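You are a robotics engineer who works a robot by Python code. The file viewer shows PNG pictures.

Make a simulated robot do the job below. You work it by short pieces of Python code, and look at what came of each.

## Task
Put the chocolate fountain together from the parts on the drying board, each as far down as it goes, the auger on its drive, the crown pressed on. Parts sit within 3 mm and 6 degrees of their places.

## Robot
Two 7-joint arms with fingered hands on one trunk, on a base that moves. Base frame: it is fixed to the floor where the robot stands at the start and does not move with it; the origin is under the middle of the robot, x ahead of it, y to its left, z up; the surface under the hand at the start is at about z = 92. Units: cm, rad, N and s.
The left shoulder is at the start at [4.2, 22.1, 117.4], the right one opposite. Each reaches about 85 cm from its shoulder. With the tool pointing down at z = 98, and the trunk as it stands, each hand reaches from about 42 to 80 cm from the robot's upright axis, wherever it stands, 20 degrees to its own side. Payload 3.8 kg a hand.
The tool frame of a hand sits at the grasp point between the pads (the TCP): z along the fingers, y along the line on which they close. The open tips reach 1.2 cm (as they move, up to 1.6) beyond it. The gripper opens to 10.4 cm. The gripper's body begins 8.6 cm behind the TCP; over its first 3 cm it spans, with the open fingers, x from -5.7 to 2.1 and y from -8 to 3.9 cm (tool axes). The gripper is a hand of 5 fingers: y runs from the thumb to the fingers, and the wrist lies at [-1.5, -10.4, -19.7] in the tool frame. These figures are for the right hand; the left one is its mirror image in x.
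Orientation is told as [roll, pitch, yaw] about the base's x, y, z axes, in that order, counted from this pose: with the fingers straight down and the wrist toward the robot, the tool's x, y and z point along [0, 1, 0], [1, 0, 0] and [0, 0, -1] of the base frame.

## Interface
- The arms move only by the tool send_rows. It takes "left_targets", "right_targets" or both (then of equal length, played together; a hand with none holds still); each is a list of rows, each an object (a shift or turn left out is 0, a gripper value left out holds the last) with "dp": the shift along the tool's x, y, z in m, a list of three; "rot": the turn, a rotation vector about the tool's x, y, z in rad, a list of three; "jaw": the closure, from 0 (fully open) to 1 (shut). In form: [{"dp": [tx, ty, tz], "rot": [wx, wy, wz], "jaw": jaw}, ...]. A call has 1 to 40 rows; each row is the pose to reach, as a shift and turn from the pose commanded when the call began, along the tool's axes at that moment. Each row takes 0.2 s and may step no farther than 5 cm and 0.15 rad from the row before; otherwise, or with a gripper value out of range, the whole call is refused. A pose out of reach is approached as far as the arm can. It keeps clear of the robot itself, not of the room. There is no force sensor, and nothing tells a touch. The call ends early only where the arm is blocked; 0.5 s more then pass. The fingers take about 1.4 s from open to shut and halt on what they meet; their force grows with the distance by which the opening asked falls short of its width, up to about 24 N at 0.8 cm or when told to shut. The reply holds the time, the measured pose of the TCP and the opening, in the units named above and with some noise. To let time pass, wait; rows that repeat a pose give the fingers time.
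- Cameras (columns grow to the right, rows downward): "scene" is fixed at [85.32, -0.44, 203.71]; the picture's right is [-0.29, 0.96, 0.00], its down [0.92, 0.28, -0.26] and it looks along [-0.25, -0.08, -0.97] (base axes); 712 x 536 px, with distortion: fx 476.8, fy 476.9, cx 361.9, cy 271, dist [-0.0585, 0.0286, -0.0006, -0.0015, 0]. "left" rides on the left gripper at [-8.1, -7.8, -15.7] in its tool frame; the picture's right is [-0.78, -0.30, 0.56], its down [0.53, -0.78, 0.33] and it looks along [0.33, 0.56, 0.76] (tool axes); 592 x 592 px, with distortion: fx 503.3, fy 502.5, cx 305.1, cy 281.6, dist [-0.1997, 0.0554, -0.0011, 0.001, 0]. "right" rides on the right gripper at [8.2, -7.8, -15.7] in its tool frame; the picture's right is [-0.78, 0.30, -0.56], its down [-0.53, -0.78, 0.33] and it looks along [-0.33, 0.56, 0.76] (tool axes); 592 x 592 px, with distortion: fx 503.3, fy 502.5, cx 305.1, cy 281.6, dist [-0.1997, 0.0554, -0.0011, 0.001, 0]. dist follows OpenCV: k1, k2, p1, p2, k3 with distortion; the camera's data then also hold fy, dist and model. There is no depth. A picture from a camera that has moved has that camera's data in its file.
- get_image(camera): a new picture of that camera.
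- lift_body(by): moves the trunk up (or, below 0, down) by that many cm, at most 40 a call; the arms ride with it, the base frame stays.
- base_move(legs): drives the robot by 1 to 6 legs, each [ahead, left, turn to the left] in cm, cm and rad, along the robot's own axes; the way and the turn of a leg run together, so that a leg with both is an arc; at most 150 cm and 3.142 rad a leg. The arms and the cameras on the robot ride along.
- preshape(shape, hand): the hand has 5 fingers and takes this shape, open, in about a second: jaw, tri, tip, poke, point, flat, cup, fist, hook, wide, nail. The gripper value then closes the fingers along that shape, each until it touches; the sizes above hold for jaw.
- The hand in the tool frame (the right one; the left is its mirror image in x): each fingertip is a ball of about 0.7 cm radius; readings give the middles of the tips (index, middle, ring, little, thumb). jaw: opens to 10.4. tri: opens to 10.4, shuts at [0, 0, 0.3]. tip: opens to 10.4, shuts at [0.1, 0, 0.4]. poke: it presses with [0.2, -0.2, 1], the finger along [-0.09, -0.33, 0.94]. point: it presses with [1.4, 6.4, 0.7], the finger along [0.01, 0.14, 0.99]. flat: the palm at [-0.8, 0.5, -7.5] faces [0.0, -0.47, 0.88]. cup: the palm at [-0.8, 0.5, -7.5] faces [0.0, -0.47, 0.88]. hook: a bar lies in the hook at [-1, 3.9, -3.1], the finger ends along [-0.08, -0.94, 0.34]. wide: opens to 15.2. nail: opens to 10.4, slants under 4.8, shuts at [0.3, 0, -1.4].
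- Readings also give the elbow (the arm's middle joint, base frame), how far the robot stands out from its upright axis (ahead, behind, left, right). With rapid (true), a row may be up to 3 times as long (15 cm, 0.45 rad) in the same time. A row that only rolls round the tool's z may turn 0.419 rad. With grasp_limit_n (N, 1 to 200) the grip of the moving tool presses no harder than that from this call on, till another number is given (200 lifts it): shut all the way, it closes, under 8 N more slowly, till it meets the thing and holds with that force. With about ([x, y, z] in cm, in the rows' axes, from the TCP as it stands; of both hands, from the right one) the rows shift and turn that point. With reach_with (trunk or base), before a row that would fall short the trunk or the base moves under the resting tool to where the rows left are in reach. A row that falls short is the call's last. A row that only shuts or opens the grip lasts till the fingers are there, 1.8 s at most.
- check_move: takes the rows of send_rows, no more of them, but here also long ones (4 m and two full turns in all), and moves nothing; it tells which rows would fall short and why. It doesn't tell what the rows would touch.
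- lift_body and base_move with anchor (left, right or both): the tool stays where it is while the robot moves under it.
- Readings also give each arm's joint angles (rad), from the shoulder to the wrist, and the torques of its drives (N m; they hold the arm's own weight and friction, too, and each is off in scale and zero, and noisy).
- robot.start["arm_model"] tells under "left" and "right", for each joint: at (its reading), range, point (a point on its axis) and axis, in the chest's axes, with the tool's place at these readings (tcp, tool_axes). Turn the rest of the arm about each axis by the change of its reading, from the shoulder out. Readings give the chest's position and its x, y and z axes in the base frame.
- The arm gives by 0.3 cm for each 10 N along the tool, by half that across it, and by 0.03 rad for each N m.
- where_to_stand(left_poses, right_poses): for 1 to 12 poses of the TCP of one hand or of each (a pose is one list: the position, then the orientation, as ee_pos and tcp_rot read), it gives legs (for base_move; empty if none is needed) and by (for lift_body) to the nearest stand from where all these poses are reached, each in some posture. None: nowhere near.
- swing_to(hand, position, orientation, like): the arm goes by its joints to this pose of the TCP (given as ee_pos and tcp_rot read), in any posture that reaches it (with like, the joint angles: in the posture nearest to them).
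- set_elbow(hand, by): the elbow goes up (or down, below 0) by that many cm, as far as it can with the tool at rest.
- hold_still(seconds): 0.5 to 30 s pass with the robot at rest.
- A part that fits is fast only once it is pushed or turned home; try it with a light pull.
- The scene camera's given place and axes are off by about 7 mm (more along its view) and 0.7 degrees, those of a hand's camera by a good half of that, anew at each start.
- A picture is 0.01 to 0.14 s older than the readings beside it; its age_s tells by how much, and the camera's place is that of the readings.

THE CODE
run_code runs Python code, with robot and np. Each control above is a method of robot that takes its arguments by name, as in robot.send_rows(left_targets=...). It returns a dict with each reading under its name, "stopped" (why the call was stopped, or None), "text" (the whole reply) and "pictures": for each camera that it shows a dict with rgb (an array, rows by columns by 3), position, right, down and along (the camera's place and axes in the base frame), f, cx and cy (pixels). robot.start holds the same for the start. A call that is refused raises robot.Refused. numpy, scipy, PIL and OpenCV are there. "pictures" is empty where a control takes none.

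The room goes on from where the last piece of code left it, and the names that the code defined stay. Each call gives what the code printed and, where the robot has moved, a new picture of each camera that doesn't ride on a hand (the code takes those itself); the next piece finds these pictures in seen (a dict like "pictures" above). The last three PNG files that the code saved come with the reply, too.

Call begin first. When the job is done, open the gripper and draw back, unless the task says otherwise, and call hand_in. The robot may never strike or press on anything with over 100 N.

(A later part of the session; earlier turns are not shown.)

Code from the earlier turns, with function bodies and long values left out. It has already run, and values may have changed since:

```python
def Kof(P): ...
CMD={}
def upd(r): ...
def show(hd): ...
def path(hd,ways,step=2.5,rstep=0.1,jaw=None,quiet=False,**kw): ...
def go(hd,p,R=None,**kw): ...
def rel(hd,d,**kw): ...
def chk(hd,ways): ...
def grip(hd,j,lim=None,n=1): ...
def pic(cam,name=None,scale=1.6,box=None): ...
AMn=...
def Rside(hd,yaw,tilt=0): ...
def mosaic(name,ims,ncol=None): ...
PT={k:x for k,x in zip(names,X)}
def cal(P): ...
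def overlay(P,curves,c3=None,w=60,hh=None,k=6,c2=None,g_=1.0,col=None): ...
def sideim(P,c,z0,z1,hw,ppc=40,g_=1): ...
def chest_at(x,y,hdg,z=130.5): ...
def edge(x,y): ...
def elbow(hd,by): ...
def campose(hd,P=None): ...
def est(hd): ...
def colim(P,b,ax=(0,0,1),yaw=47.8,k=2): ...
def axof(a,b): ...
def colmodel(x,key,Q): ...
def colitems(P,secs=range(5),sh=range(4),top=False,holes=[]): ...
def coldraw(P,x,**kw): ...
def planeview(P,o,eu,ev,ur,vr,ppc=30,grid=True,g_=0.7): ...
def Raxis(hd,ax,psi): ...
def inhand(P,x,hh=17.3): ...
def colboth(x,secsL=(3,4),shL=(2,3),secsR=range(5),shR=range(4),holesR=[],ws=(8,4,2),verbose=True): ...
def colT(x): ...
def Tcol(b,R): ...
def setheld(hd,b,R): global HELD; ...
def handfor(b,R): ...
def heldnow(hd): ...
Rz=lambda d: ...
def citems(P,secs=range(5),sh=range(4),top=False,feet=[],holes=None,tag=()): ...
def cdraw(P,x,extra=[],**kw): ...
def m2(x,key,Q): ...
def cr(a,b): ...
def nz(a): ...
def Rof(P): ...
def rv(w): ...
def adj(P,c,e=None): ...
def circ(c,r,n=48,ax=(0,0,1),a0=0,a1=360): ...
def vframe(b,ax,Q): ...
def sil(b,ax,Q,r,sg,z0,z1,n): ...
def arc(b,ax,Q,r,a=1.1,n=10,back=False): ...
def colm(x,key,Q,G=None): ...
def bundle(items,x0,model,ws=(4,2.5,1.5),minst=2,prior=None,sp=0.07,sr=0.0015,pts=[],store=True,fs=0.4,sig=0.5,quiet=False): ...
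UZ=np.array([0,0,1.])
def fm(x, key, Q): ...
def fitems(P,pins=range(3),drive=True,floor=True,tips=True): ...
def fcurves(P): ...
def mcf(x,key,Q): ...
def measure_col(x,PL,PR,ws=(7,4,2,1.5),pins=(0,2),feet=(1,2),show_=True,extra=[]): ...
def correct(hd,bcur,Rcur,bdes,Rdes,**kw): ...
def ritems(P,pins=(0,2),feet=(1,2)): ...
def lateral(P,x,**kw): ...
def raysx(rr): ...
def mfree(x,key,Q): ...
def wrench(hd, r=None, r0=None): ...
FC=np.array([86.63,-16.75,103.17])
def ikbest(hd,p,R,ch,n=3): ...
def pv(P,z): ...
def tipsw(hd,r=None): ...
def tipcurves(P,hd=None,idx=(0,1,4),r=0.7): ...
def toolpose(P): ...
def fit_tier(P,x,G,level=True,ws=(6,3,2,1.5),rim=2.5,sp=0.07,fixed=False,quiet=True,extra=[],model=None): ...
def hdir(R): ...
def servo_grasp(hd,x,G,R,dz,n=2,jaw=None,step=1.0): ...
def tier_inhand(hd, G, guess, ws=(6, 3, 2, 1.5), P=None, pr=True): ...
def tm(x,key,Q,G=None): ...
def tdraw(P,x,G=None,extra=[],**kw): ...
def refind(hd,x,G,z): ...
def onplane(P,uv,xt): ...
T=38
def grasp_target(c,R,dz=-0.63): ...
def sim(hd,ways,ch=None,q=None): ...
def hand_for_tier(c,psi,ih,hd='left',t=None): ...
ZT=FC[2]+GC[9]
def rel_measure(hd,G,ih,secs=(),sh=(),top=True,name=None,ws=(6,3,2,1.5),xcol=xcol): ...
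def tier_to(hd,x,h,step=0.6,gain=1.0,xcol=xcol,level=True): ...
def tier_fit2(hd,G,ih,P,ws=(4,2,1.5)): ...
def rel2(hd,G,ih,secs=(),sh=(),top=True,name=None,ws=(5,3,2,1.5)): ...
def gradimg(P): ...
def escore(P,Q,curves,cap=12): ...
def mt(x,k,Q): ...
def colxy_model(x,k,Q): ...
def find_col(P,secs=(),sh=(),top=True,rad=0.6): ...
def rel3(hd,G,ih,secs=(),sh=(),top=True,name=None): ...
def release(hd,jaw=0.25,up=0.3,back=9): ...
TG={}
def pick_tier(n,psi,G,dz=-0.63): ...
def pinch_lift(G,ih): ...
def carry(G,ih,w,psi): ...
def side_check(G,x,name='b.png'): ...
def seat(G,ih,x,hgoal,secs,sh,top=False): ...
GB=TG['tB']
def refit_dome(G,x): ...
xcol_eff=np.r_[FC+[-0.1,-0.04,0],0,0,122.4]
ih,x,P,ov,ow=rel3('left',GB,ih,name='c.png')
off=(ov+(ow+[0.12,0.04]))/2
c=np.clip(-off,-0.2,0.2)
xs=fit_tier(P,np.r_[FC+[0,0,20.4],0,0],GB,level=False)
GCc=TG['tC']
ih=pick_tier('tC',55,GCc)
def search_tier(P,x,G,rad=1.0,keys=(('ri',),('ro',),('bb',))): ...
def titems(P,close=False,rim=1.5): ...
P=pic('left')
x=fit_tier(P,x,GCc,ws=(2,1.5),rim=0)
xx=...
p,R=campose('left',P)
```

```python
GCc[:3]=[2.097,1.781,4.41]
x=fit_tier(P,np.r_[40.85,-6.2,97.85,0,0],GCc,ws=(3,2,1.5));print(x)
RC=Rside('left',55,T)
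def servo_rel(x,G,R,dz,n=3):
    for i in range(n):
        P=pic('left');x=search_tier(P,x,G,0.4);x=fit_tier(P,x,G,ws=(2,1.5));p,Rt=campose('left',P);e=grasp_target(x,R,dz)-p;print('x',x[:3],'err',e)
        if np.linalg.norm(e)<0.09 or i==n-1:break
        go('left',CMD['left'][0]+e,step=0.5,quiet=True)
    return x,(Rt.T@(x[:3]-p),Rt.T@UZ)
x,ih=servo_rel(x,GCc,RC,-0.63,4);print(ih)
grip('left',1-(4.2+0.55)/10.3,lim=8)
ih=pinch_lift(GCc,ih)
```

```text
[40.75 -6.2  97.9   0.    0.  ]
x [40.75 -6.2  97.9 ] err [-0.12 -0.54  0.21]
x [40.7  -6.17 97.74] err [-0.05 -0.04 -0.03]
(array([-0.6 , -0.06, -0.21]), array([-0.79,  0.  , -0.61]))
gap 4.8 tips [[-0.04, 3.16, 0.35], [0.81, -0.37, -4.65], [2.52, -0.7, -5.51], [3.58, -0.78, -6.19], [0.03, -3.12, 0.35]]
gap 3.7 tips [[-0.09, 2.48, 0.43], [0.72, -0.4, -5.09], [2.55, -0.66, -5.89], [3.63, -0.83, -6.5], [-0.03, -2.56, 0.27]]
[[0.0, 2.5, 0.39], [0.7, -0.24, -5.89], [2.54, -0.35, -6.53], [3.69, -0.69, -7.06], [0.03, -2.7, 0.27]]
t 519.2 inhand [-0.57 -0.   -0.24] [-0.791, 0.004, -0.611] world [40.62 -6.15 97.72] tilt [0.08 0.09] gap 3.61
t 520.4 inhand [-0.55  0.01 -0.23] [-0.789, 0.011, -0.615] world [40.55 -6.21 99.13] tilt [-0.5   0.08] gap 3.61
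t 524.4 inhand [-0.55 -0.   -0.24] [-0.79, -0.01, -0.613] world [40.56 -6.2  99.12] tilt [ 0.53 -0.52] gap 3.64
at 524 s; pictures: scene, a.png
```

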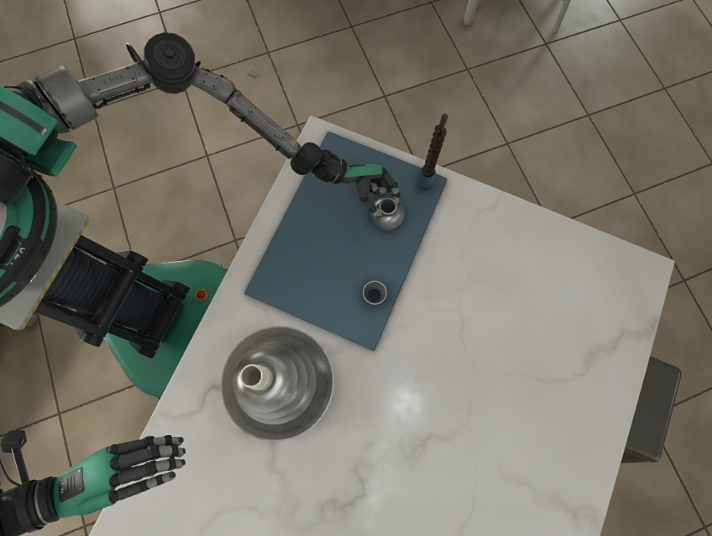

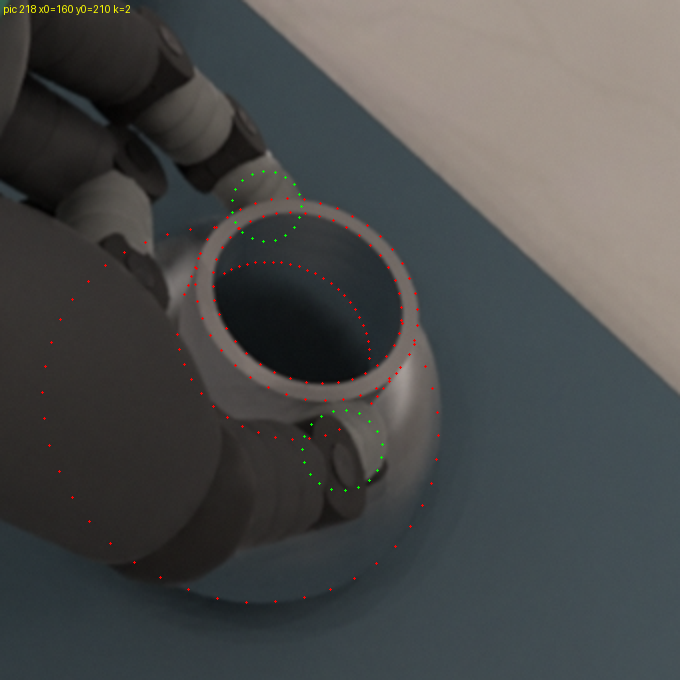

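```python
wC=[((43,-9,108),Rside('left',48,T)),((68,-18,138),Rside('left',22,T))]
t=chk('left',wC+[hand_for_tier(FC+[0,0,34.0],15,ih),hand_for_tier(FC+[0,0,25],15,ih)]);print(t[:40])
assert 'every row' in t
ih,x=carry(GCc,ih,wC,15)
tier_to('left',x,29.8,step=1,xcol=xcol_eff)
def hover_measure(G,ih):
    ih,x,P=tier_inhand('left',G,ih,ws=(3,2,1.5));Q=cal(P)
    m=lambda z,k,Q:arc(np.r_[z[:2],ZT+0.05],UZ,Q,z[2],1.15,24,back=True)
    best=max(((escore(P,Q,[m(np.r_[FC[0]+dx,FC[1]+dy,1.62],0,Q)],cap=40),dx,dy) for dx in np.arange(-.5,.5,.04) for dy in np.arange(-.5,.5,.04)))
    z=bundle([(P,0,'abs')],[FC[0]+best[1],FC[1]+best[2],1.62],m,ws=(2,1.5),prior=lambda z:(z[2:]-1.62)*50,sp=0.002,sr=1e-4,quiet=True,store=False)
    cb=x[:3]-1.8*axof(x[3],x[4]);print('own: col',z[:2]-FC[:2],'r %.2f'%z[2],'bore-col',cb[:2]-z[:2],'world',cb-FC)
    im1=tdraw(P,x,G,extra=[m(z,0,Q)],c2=(325,370),w=90,k=4)
    PR=pic('right');Q=cal(PR);d,u,D=vframe(FC,UZ,Q)
    mc_=lambda z,k,Q:colm(np.r_[FC+z[0]*u,0,0,122.4],k,Q)
    zc=bundle(citems(PR,secs=(3,),sh=()),[0.],mc_,ws=(5,3,2),sp=0.002,sr=1e-4,quiet=True,store=False)
    def mt_(z,k,Q):
        xx=np.r_[x[:3]+z[0]*u+[0,0,z[1]],x[3:5]+z[2]*u[:2]];return tm(xx,k,Q,G)
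    zt=bundle([(PR,('cs',1),'abs'),(PR,('cs',-1),'abs'),(PR,('rim',1.55),'abs')],[0.,0,0],mt_,ws=(7,4,2,1.5),sp=0.002,sr=1e-4,quiet=True,store=False,prior=lambda z:z[2:]*100)
    print('side: u',u,'col',zc,'tier',zt,'lateral bore-col',(cb-FC)@u+zt[0]-1.8*zt[2]-zc[0])
    xx=np.r_[x[:3]+zt[0]*u+[0,0,zt[1]],x[3:5]+zt[2]*u[:2]]
    im2=tdraw(PR,xx,G,extra=[np.vstack([mc_(zc,k,Q) for _,k,_ in citems(PR,secs=(3,4),sh=(3,),top=True)])],c3=x[:3]-[0,0,4],w=120,k=3)
    mosaic('a.png',[im1,im2]);return ih,x
ih,x=hover_measure(GCc,ih)
```

```text
every row is in reach
left fingertips at
t 526.0 inhand [-0.53 -0.02 -0.23] [-0.785, -0.02, -0.619] world [ 42.92  -8.97 108.59] tilt [ 0.76 -0.77] gap 3.72
t 530.6 inhand [-0.57 -0.   -0.27] [-0.786, -0.003, -0.618] world [ 68.12 -17.94 138.55] tilt [ 0.1  -0.06] gap 3.65
left [86.55, -16.75, 136.4] [-0.9, 0.006, 1.84] gap 3.65 q [2.072, 0.529, -1.635, 1.463, 1.353, -0.901, 1.826] elbow [46.72, -48.56, 139.26] base [77.6, -78.12, 1.454] chest [77.6, -80.26, 127.74]
   err [ 0.06  0.04 -0.15] [-0.004, 0.004, 0.007]
t 533.7 inhand [-0.58 -0.01 -0.27] [-0.79, -0.004, -0.613] world [ 86.59 -16.63 137.04] tilt [0.54 0.16] gap 3.65
t 535.1 inhand [-0.57  0.01 -0.25] [-0.787, -0.001, -0.617] world [ 86.56 -17.03 132.96] tilt [-0.37  0.08] gap 3.65
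own: col [-0.1  -0.06] r 1.64 bore-col [ 0.03 -0.23] world [-0.06 -0.28 27.99]
side: u [ 0.84  0.54 -0.  ] col [0.] tier [ 0.06 -0.28  0.01] lateral bore-col -0.15465952026436555
at 535 s; pictures: scene, a.png
```

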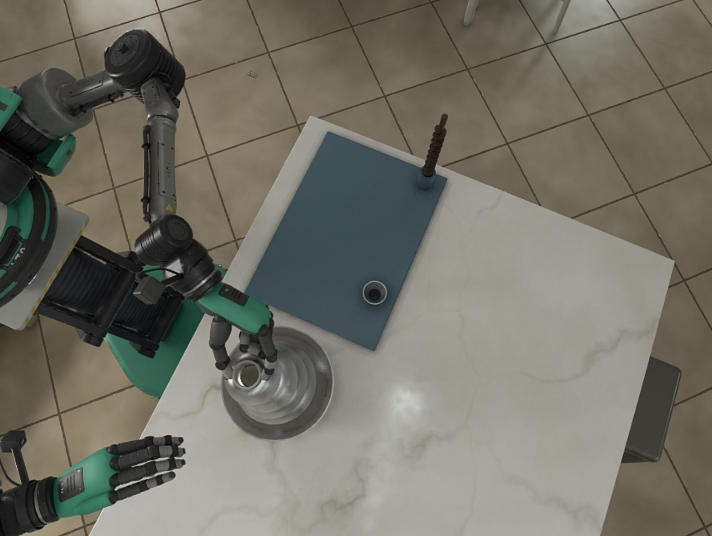

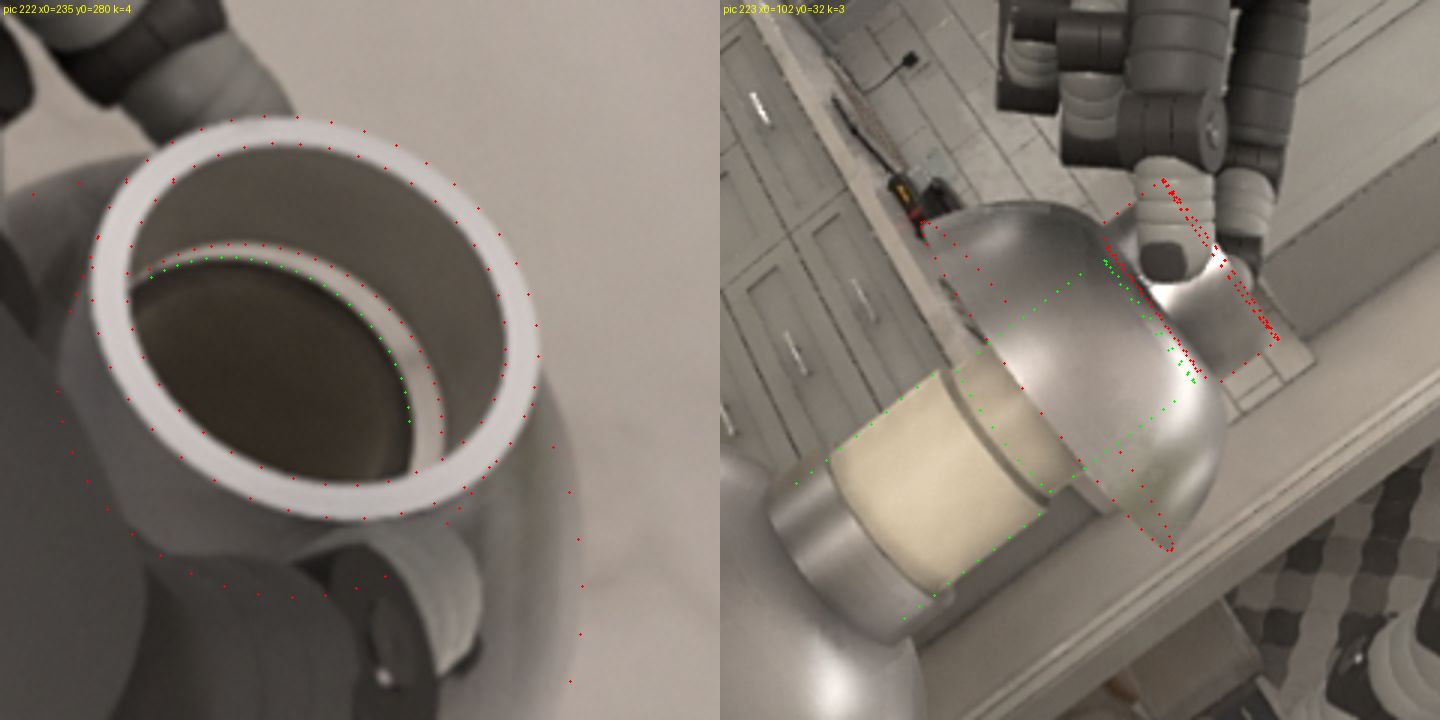

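```python
rel('left',(0.03,0.2,0),step=0.3,quiet=True)
ih,x=hover_measure(GCc,ih)
print(x, x[2]-FC[2])
```

```text
t 535.5 inhand [-0.58 -0.   -0.26] [-0.79, -0.004, -0.613] world [ 86.52 -16.7  133.15] tilt [-0.02  0.09] gap 3.65
own: col [-0.13  0.08] r 1.65 bore-col [ 0.02 -0.03] world [-0.11  0.05 28.18]
side: u [ 0.84  0.55 -0.  ] col [0.01] tier [ 0.12 -0.11 -0.01] lateral bore-col 0.06479623214634075
[ 86.52 -16.7  133.15  -0.     0.  ] 29.98260736932984
at 536 s; pictures: scene, a.png
```

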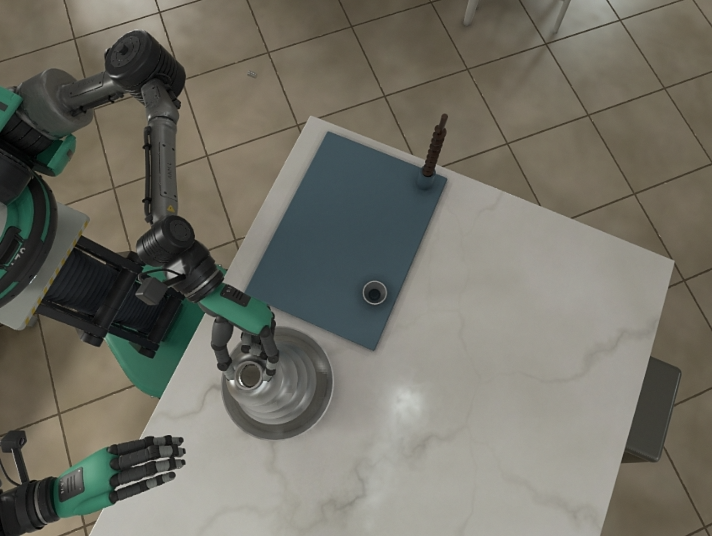

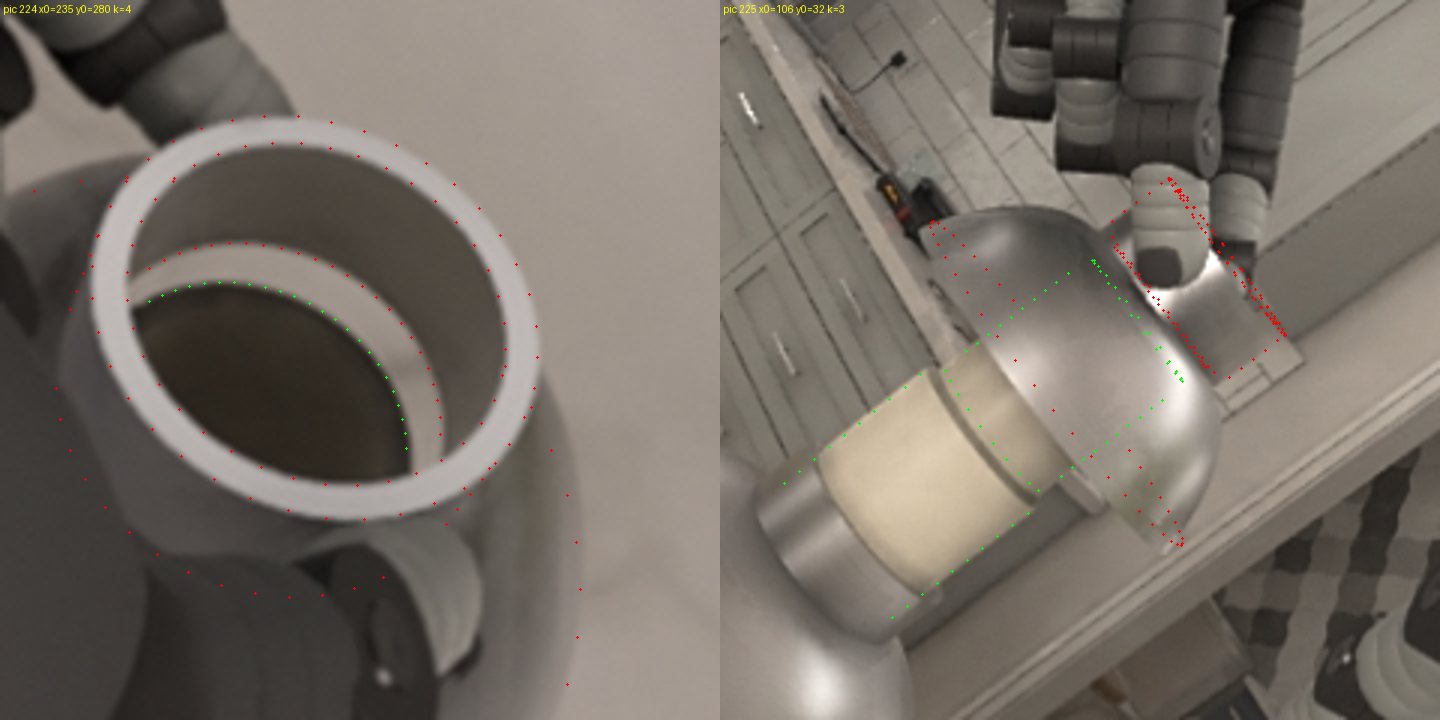

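```python
rel('left',(-0.03,0.0,0),step=0.3,quiet=True)
ih,x=seat(GCc,ih,x,25.4,(),(),top=True)
side_check(GCc,x)
```

```text
t 536.9 off vision [-0.22 -0.13] off cam [-0.05 -0.09] off ee [-0.04  0.09] h 28.94 28.79 dz 0.01 tilt [1.24 0.51] inhand [-0.6  -0.01 -0.28] gap 3.65 tau [16.08, -0.32, 8.3, -2.78, -0.56, 1.07, -0.07]
   F [ 2.18  2.18 -0.49]
t 537.8 off vision [0.01 0.11] off cam [-0.05  0.08] off ee [-0.17  0.12] h 27.87 27.89 dz 0.06 tilt [0.93 0.32] inhand [-0.59 -0.01 -0.28] gap 3.65 tau [15.9, -0.5, 8.41, -2.68, -0.59, 1.1, -0.06]
   F [ 1.78  2.03 -0.41]
t 538.7 off vision [-0.06  0.  ] off cam [-0.1  -0.02] off ee [-0.18  0.05] h 26.94 26.69 dz 0.03 tilt [0.11 0.17] inhand [-0.58 -0.01 -0.29] gap 3.65 tau [15.97, -0.55, 8.43, -2.86, -0.61, 1.04, -0.07]
   F [ 1.77  1.79 -0.49]
t 539.6 off vision [-0.03  0.06] off cam [-0.1   0.03] off ee [-0.17  0.04] h 25.88 25.90 dz 0.07 tilt [0.43 0.47] inhand [-0.57 -0.02 -0.29] gap 3.65 tau [16.27, -0.41, 8.52, -2.71, -0.61, 1.03, -0.04]
   F [ 2.47  2.69 -0.91]
t 540.3 off vision [-0.04  0.03] off cam [0.01 0.02] off ee [-0.11  0.14] h 25.55 25.54 dz 0.05 tilt [0.68 0.51] inhand [-0.59 -0.01 -0.28] gap 3.65 tau [15.75, -0.54, 8.23, -2.24, -0.56, 0.95, -0.05]
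   F [ 2.65  3.48 -0.19]
t 540.8 off vision [0.01 0.09] off cam [-0.05  0.08] off ee [-0.08  0.17] h 25.44 25.44 dz 0.04 tilt [0.61 0.67] inhand [-0.66  0.01 -0.29] gap 3.65 tau [13.42, -0.71, 6.69, -1.6, -0.36, 0.45, -0.19]
   F [2.9  3.87 3.26]
t 541.5 off vision [-0.03  0.06] off cam [-0.09  0.1 ] off ee [-0.16  0.14] h 25.47 25.44 dz 0.06 tilt [1.16 1.15] inhand [-0.8   0.01 -0.31] gap 3.62 tau [12.15, -1.88, 5.13, -1.35, -0.17, 0.02, -0.28]
   F [1.47 2.85 6.1 ]
at 541 s; pictures: scene, a.png, b.png
```

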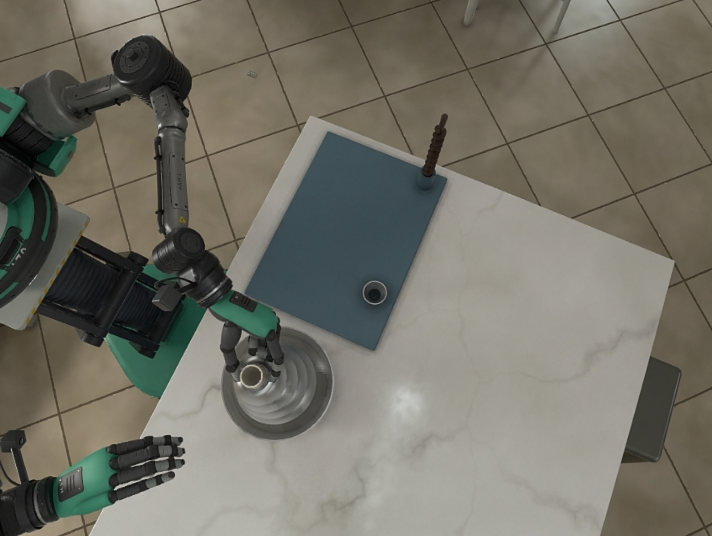

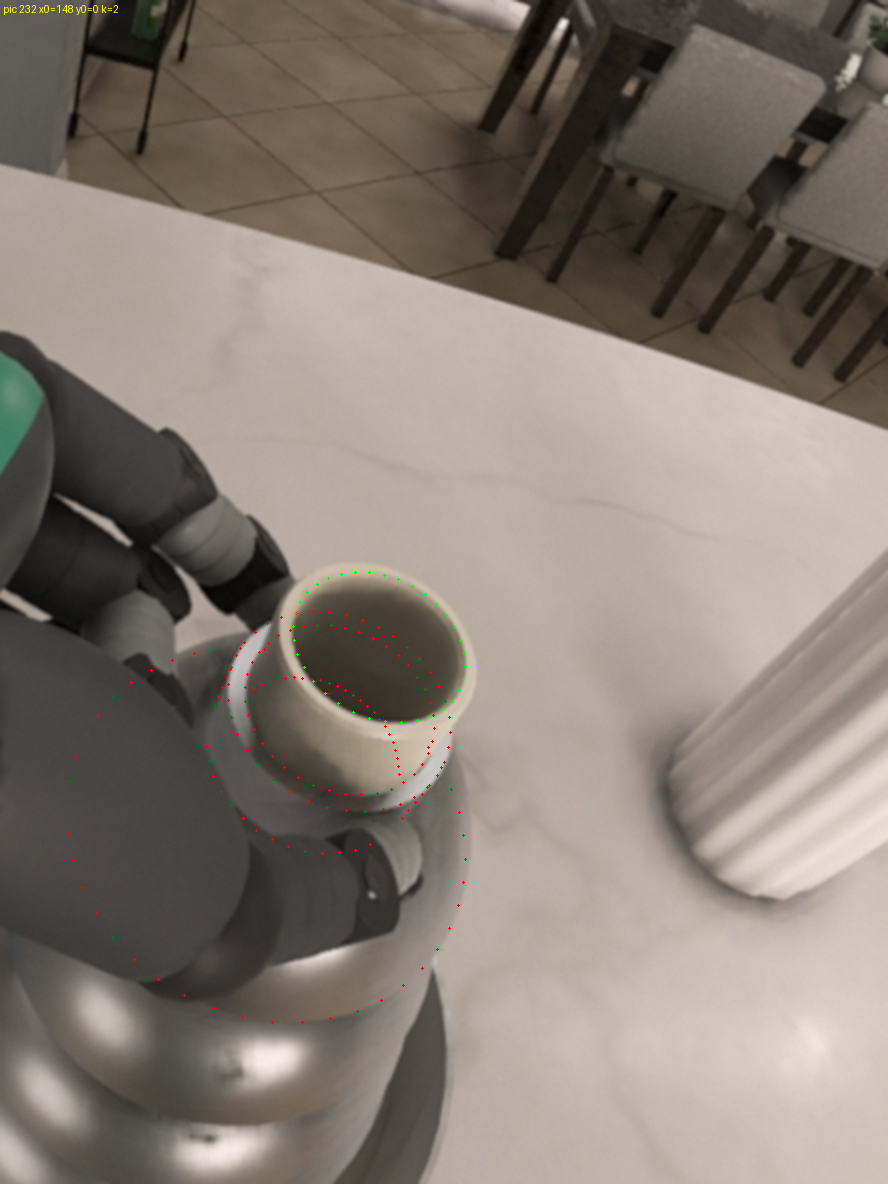

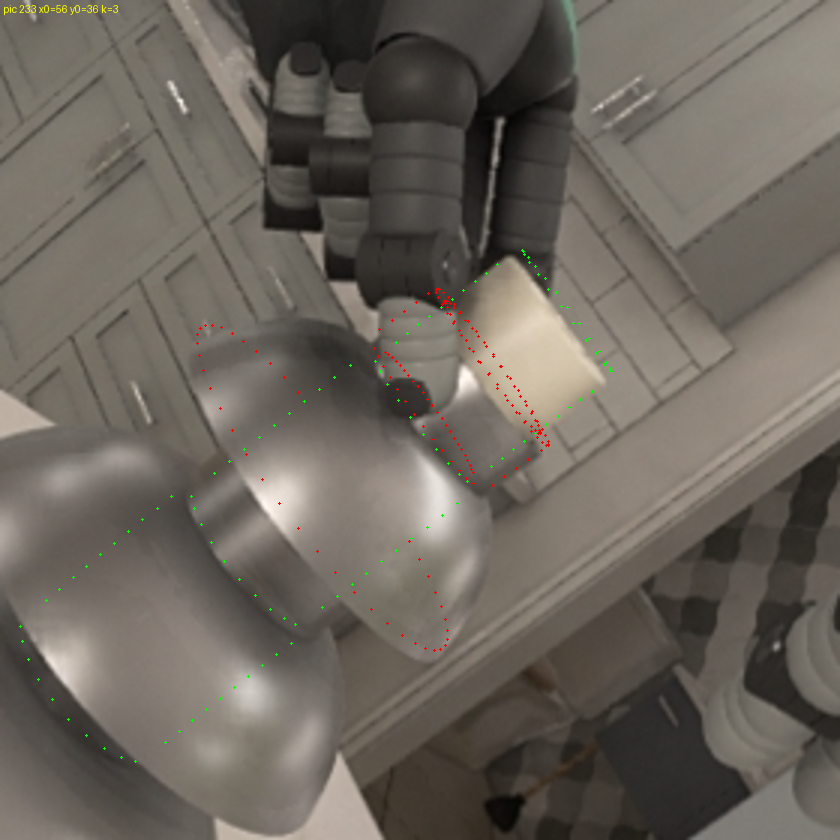

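```python
release('left',up=0.35,back=9)
upd(robot.hold_still(seconds=0.5))
PL=pic('left');PR=pic('right')
from PIL import Image
mosaic('a.png',[Image.fromarray(PL['rgb']).resize((800,800)),Image.fromarray(PR['rgb']).resize((800,800))])
show('left');show('right')
```

```text
gap 8.13 tips [[-0.02, 4.56, 0.36], [0.84, -0.42, -4.86], [2.52, -0.71, -5.6], [3.68, -0.8, -6.32], [0.07, -4.72, 0.34]]
left [77.48, -19.23, 131.81] [-0.91, 0.005, 1.832] gap 8.19 q [2.042, 0.869, -1.676, 1.777, 1.311, -0.827, 1.813] elbow [38.06, -52.12, 136.27] base [77.6, -78.12, 1.454] chest [77.62, -80.31, 127.87]
   err [-0.11 -0.14 -0.04] [-0.003, 0.004, -0.001]
left [77.6, -19.08, 131.78] [-0.91, 0.006, 1.832] gap 8.19 q [2.04, 0.867, -1.676, 1.775, 1.311, -0.826, 1.812] elbow [38.06, -52.12, 136.27] base [77.6, -78.12, 1.454] chest [77.64, -80.3, 127.87]
right [102.41, -26.32, 127.05] [-0.376, -0.684, 2.492] gap 8.48 q [0.674, 0.689, -0.063, 1.965, 1.3, -1.084, -0.494] elbow [120.02, -65.7, 111.45] base [77.6, -78.12, 1.454] chest [77.64, -80.3, 127.87]
at 547 s; pictures: scene, a.png
```

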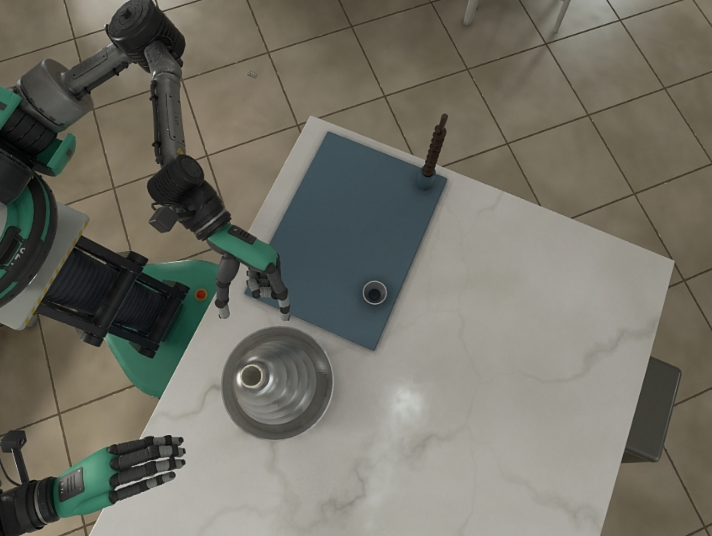

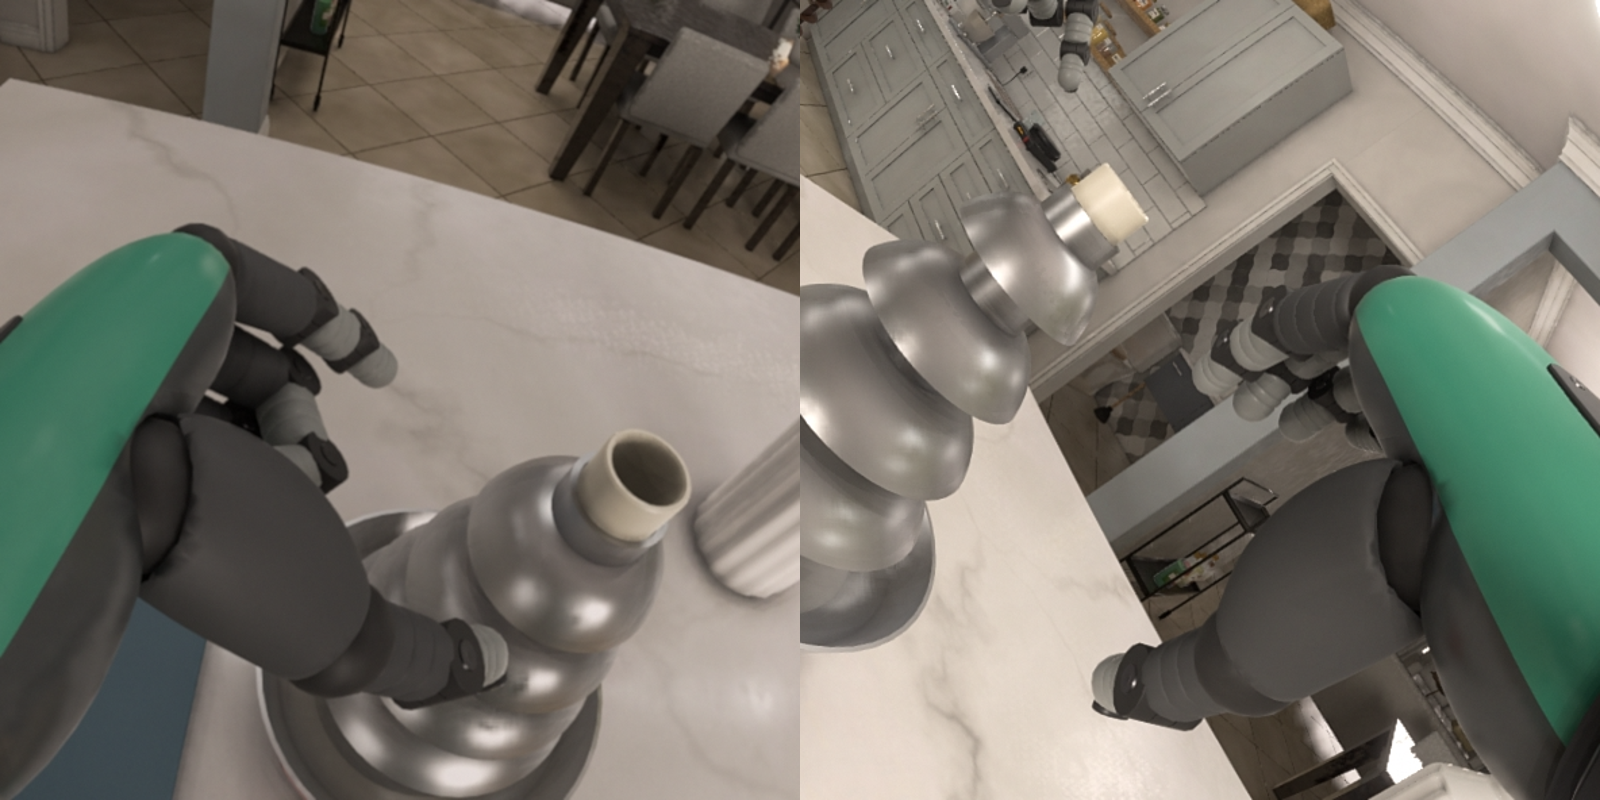

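```python
import time
t0=time.time()
print(AMn['left']['rg'].T)
for bx,by in [(77.6,-78.1),(65,-74)]:
  for cz in (128,137):
    ch=chest_at(bx,by,1.454,cz)
    print('base',bx,by,'chest',cz,'edge',round(edge(bx,by),1))
    for tilt in (0,20,38):
        s_=''
        for yaw in (60,90,120):
            o=ikbest('left',[29.4,0.55,122],Rside('left',yaw,tilt),ch,n=1);s_+=' pick%d:%.1f/%.2f'%(yaw,o[1],o[2])
        for yaw in (0,30,60,90):
            s_+=' |y%d'%yaw
            for z in (163,133):
                o=ikbest('left',[FC[0],FC[1],z],Rside('left',yaw,tilt),ch,n=1);s_+=' %.1f/%.2f'%(o[1],o[2])
        print(' tilt',tilt,s_)
print(time.time()-t0)
```

```text
[[-1.15 -0.4  -2.57  0.03 -2.86 -2.01 -3.  ]
 [ 2.97  2.57  2.57  2.51  2.86  2.01  3.  ]]
base 77.6 -78.1 chest 128 edge 36.2
 tilt 0  pick60:0.0/0.83 pick90:0.0/0.55 pick120:3.0/0.00 |y0 0.0/0.58 0.0/0.92 |y30 0.0/0.54 0.0/0.62 |y60 0.0/0.31 0.0/0.36 |y90 8.0/0.00 0.0/0.07
 tilt 20  pick60:0.0/0.84 pick90:0.0/0.93 pick120:1.1/0.30 |y0 0.2/0.16 0.0/0.90 |y30 0.0/0.47 0.0/0.74 |y60 0.0/0.18 0.0/0.31 |y90 15.8/0.00 0.0/0.04
 tilt 38  pick60:0.0/0.66 pick90:0.0/0.72 pick120:4.0/0.00 |y0 5.9/0.30 0.0/0.82 |y30 3.0/0.29 0.0/0.55 |y60 6.2/0.12 0.0/0.14 |y90 17.9/0.00 2.6/0.00
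base 77.6 -78.1 chest 137 edge 36.2
 tilt 0  pick60:0.0/0.24 pick90:0.0/0.43 pick120:10.8/0.04 |y0 0.0/0.68 0.0/1.02 |y30 0.0/0.58 0.0/0.58 |y60 0.0/0.34 0.0/0.36 |y90 3.4/0.00 0.0/0.07
 tilt 20  pick60:0.0/0.54 pick90:0.0/0.73 pick120:4.0/0.23 |y0 0.0/0.60 0.0/0.93 |y30 0.0/0.59 0.0/0.74 |y60 0.0/0.34 0.0/0.41 |y90 9.9/0.02 0.0/0.07
 tilt 38  pick60:0.0/0.36 pick90:0.0/0.46 pick120:6.1/0.00 |y0 0.0/0.21 0.0/0.85 |y30 0.0/0.45 0.0/0.67 |y60 0.1/0.04 0.0/0.24 |y90 17.4/0.00 0.0/0.04
base 65 -74 chest 128 edge 33.7
 tilt 0  pick60:0.0/0.94 pick90:0.0/0.48 pick120:0.0/0.15 |y0 0.0/0.38 0.0/0.62 |y30 0.0/0.28 0.0/0.34 |y60 8.0/0.00 0.0/0.10 |y90 41.5/0.00 20.4/0.00
 tilt 20  pick60:0.0/1.05 pick90:0.0/0.79 pick120:0.0/0.49 |y0 1.5/0.19 0.0/0.63 |y30 0.0/0.11 0.0/0.43 |y60 15.4/0.04 0.0/0.12 |y90 34.5/0.03 15.8/0.00
 tilt 38  pick60:0.0/0.95 pick90:0.0/0.52 pick120:0.0/0.35 |y0 6.5/0.12 0.0/0.56 |y30 8.2/0.00 0.0/0.41 |y60 17.4/0.00 0.0/0.10 |y90 28.5/0.00 143.0/0.00
base 65 -74 chest 137 edge 33.7
 tilt 0  pick60:0.0/0.92 pick90:0.0/0.35 pick120:9.0/0.00 |y0 0.0/0.48 0.0/0.64 |y30 0.0/0.32 0.0/0.32 |y60 0.0/0.04 0.0/0.10 |y90 43.3/0.00 20.1/0.00
 tilt 20  pick60:0.0/1.01 pick90:0.0/0.68 pick120:0.0/0.21 |y0 0.0/0.38 0.0/0.65 |y30 0.0/0.31 0.0/0.42 |y60 10.5/0.00 0.0/0.11 |y90 32.9/0.04 19.4/0.00
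 tilt 38  pick60:0.0/1.14 pick90:0.0/0.70 pick120:0.8/0.26 |y0 1.8/0.16 0.0/0.58 |y30 0.4/0.00 0.0/0.42 |y60 18.1/0.05 0.0/0.10 |y90 31.9/0.00 169.8/0.00
9.593139410018921
at 547 s; pictures: none, as the robot has not moved
```

```python
AT=PT['AT'].copy()
def pre(yaw,back,tilt=20,dz=0,c=None):
    c=AT-[0,0,1.2] if c is None else c
    R=Rside('left',yaw,tilt);return c-back*hdir(R)+[0,0,dz],R
ways=[(np.array([62,-26,135.]),Rside('left',30,30)),(np.array([40,-22,130.]),Rside('left',60,20)),pre(55,9,dz=-1)]
print(chk('left',ways));sim('left',ways)
```

```text
every row is in reach
left fingertips at the last pose, as now bent (base frame): [[20.6, -4.0, 120.7], [21.7, -11.0, 121.7], [21.3, -12.3, 120.4], [20.7, -13.2, 119.6], [28.1, -9.4, 120.7]]
  sim: worst mg 0.30 err 0.00 q [ 1.56  1.31 -1.56  1.03  1.95 -0.26  0.97] elbow [ 30.09 -60.26 127.3 ] min elbow z 127
at 547 s; pictures: scene
```

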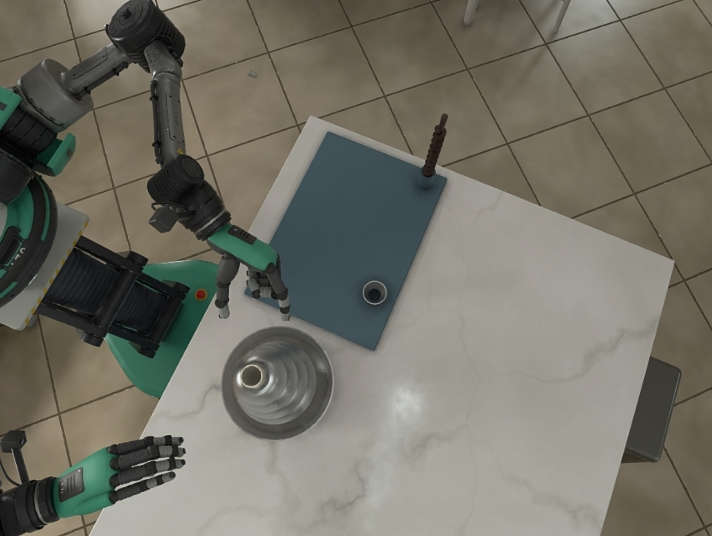

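```python
path('left',ways,step=3.0,rstep=0.12);upd(robot.hold_still(seconds=0.5))
PA1=pic('left')
w2=[pre(78,10,dz=-1),pre(100,9,dz=-1)];t=chk('left',w2);print(t[:200])
if 'every row' in t:
    path('left',w2,step=2.0,rstep=0.1);upd(robot.hold_still(seconds=0.5))
PA2=pic('left')
ims=[]
for P in (PA1,PA2):
    ims.append(overlay(P,[np.array([[29.4,0.5,z] for z in np.arange(99,123.1,2)])],c2=(296,296),w=296,k=1).resize((800,800)))
mosaic('a.png',ims)
mosaic('b.png',[sideim(P,np.array([29.4,0.55,115]),104,125,3,ppc=45,g_=0.7) for P in (PA1,PA2)])
```

```text
left [24.02, -6.87, 120.77] [-1.221, 0.002, 2.527] gap 8.19 q [1.648, 1.307, -1.686, 1.026, 2.044, -0.248, 0.913] elbow [30.13, -60.4, 127.91] base [77.6, -78.12, 1.454] chest [77.52, -80.32, 127.9]
   err [-0.2  -0.06 -0.09] [-0.002, -0.001, -0.004]
every row is in reach
left fingertips at the last pose, as now bent (base frame): [[26.3, -8.8, 120.7], [32.0, -13.0, 121.7], [32.6, -14.2, 120.4], [32.9, -15.2, 119.6], [35.4, -7.3, 120.7]]
left [30.99, -8.31, 120.73] [-1.219, 0.0, -2.968] gap 8.19 q [1.735, 1.133, -1.785, 1.482, 0.328, -1.29, 2.941] elbow [32.98, -56.12, 128.69] base [77.6, -78.12, 1.454] chest [77.54, -80.2, 127.85]
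   err [ 0.05 -0.01 -0.13] [-0.003, -0.0, -0.001]
at 555 s; pictures: scene, a.png, b.png
```

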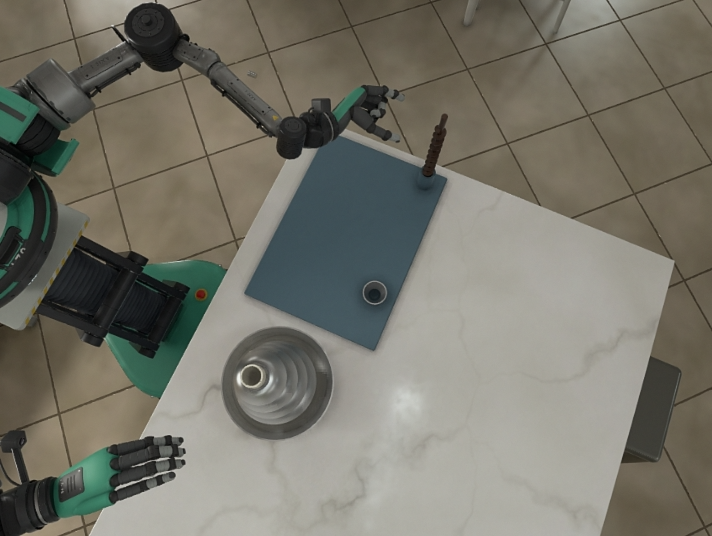

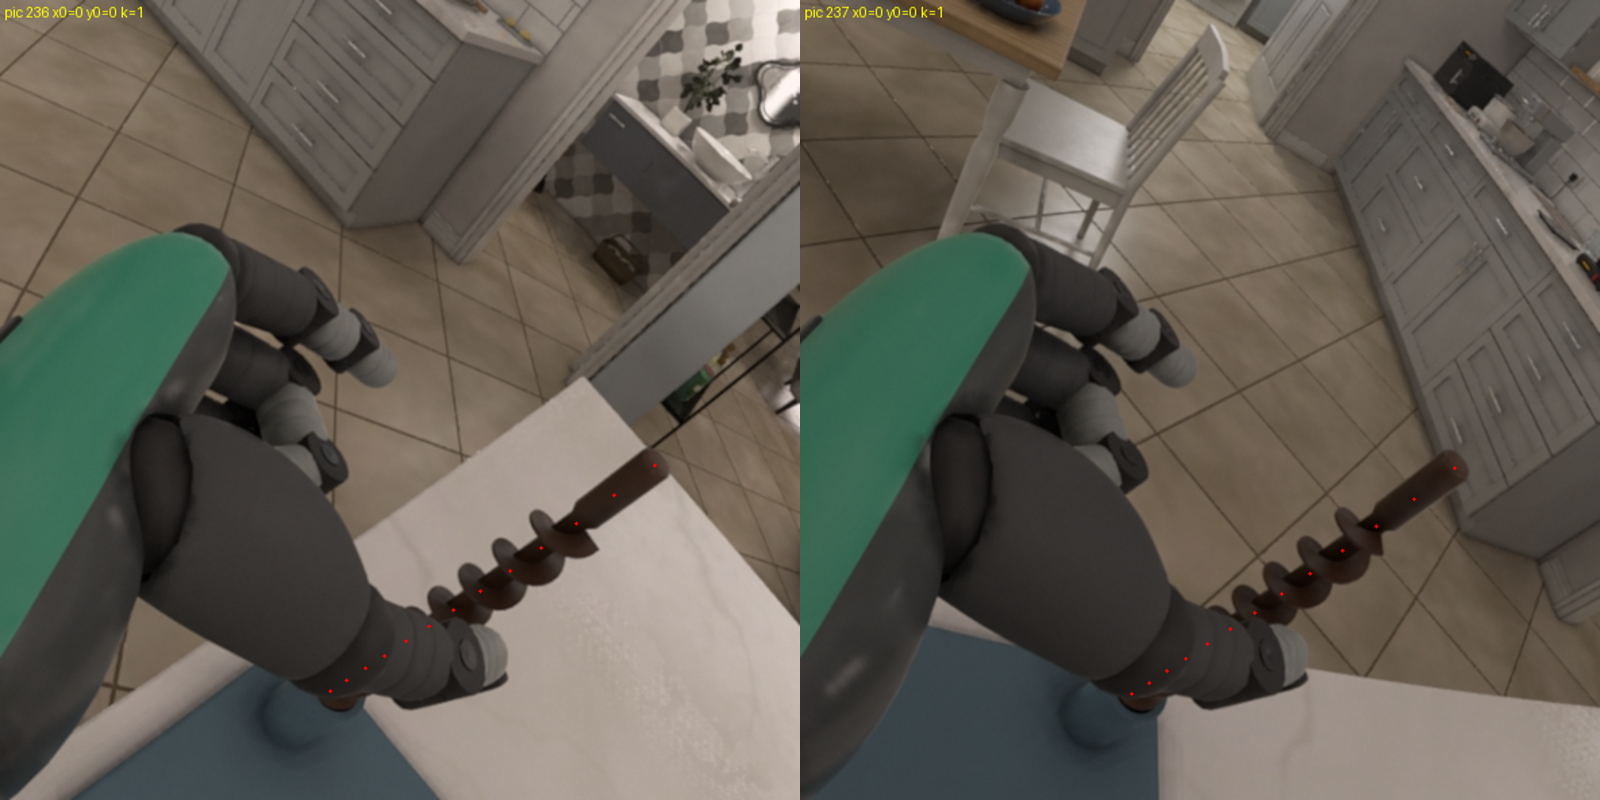

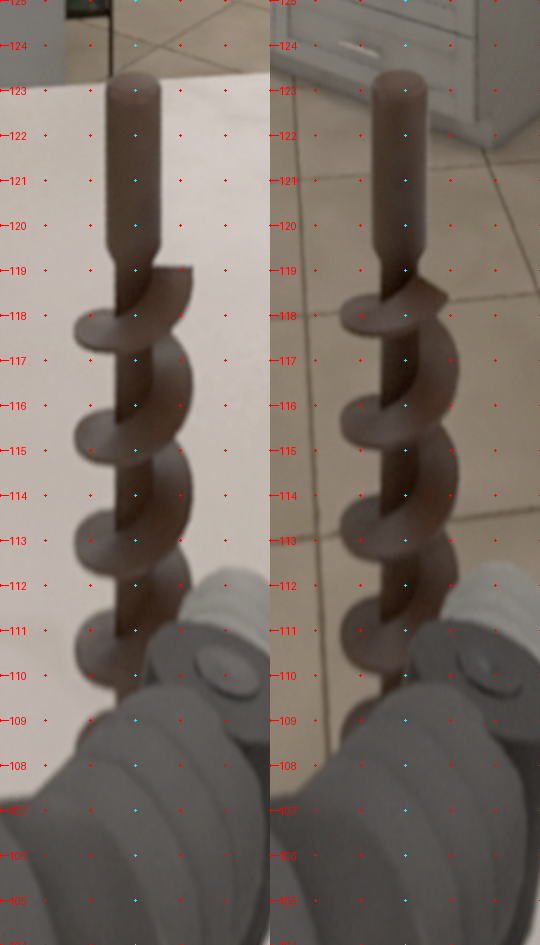

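```python
GU=np.array([0.6,1.33,2.35,4.0])  # head r, flight r, pitch, depth of flight end under top
def aframe(x):
    ax=axof(x[3],x[4]);R=rv(np.cross(UZ,ax)) if np.hypot(x[3],x[4])>1e-9 else np.eye(3);return x[:3],R@Rz(x[5])
def helix(x,th,G):
    t,R=aframe(x);th=np.asarray(th,float)
    return t+np.c_[G[1]*np.cos(th),G[1]*np.sin(th),-G[3]+G[2]*th/(2*np.pi)]@R.T
def am(x,key,Q,G=None):
    G=GU if G is None else G;t,R=aframe(x);ax=R[:,2];k=key[0]
    if k=='hs':return sil(t,ax,Q,G[0],key[1],key[2],key[3],10)
    if k=='top':return arc(t-0.02*ax,ax,Q,G[0]-0.02,1.2,10,back=(Q['position']-t)@ax>0)
    if k=='fl':return helix(x,key[1]+np.linspace(-0.75,0.75,9),G)
def aitems(P,x,turns,hs=(-3.2,-0.4),top=True,sides=(1,-1)):
    Q=cal(P);t,R=aframe(x);d,u,D=vframe(t,R[:,2],Q);ul=R.T@u;th=np.arctan2(ul[1],ul[0]);it=[]
    if hs:it+=[(P,('hs',s_,hs[0],hs[1]),'abs') for s_ in (1,-1)]
    if top:it.append((P,('top',),'abs'))
    for s_ in sides:
        t0=(th+(0 if s_>0 else np.pi)+0.8)%(2*np.pi)-2*np.pi-0.8
        if t0>-0.8:t0-=2*np.pi
        for n in turns:it.append((P,('fl',float(t0-2*np.pi*n)),'abs'))
    return it
def adraw(P,x,items,G=None,extra=[],**kw):
    Q=cal(P);return overlay(P,[np.vstack([am(x,k,Q,G) for P_,k,_ in items if P_ is P]),helix(x,[0,-0.01],GU if G is None else G)]+extra,**kw)
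xa=np.array([29.4,0.6,123.05,0,0,-15])
best=[]
for ph in range(-60,40,5):
    xx=xa.copy();xx[5]=ph
    best.append((sum(escore(P,cal(P),[am(xx,k,cal(P)) for _,k,_ in aitems(P,xx,range(3),hs=None,top=False)]) for P in (PA1,PA2)),ph))
print(sorted(best)[-3:]);xa[5]=max(best)[1]
its=aitems(PA1,xa,range(3))+aitems(PA2,xa,range(3))
z=bundle(its,np.r_[xa,GU[:3]],lambda z,k,Q:am(z[:6],k,Q,np.r_[z[6:9],GU[3]]),ws=(4,3,2,1.5))
xa=z[:6];GU[:3]=z[6:9]
mosaic('a.png',[adraw(P,xa,its,c3=xa[:3]-[0,0,6],w=105,hh=80,k=4,g_=0.7) for P in (PA1,PA2)])
```

```text
[(np.float64(16.537175357468286), 25), (np.float64(16.706824511874952), 35), (np.float64(16.731648959917138), 20)]
bundle [29.31, 0.422, 123.219, -0.0, -0.003, 25.345, 0.609, 1.348, 2.353] 
  sd [0.059, 0.123, 0.08, 0.001, 0.003, 3.528, 0.005, 0.008, 0.02] n 160 med 0.24
at 555 s; pictures: a.png
```

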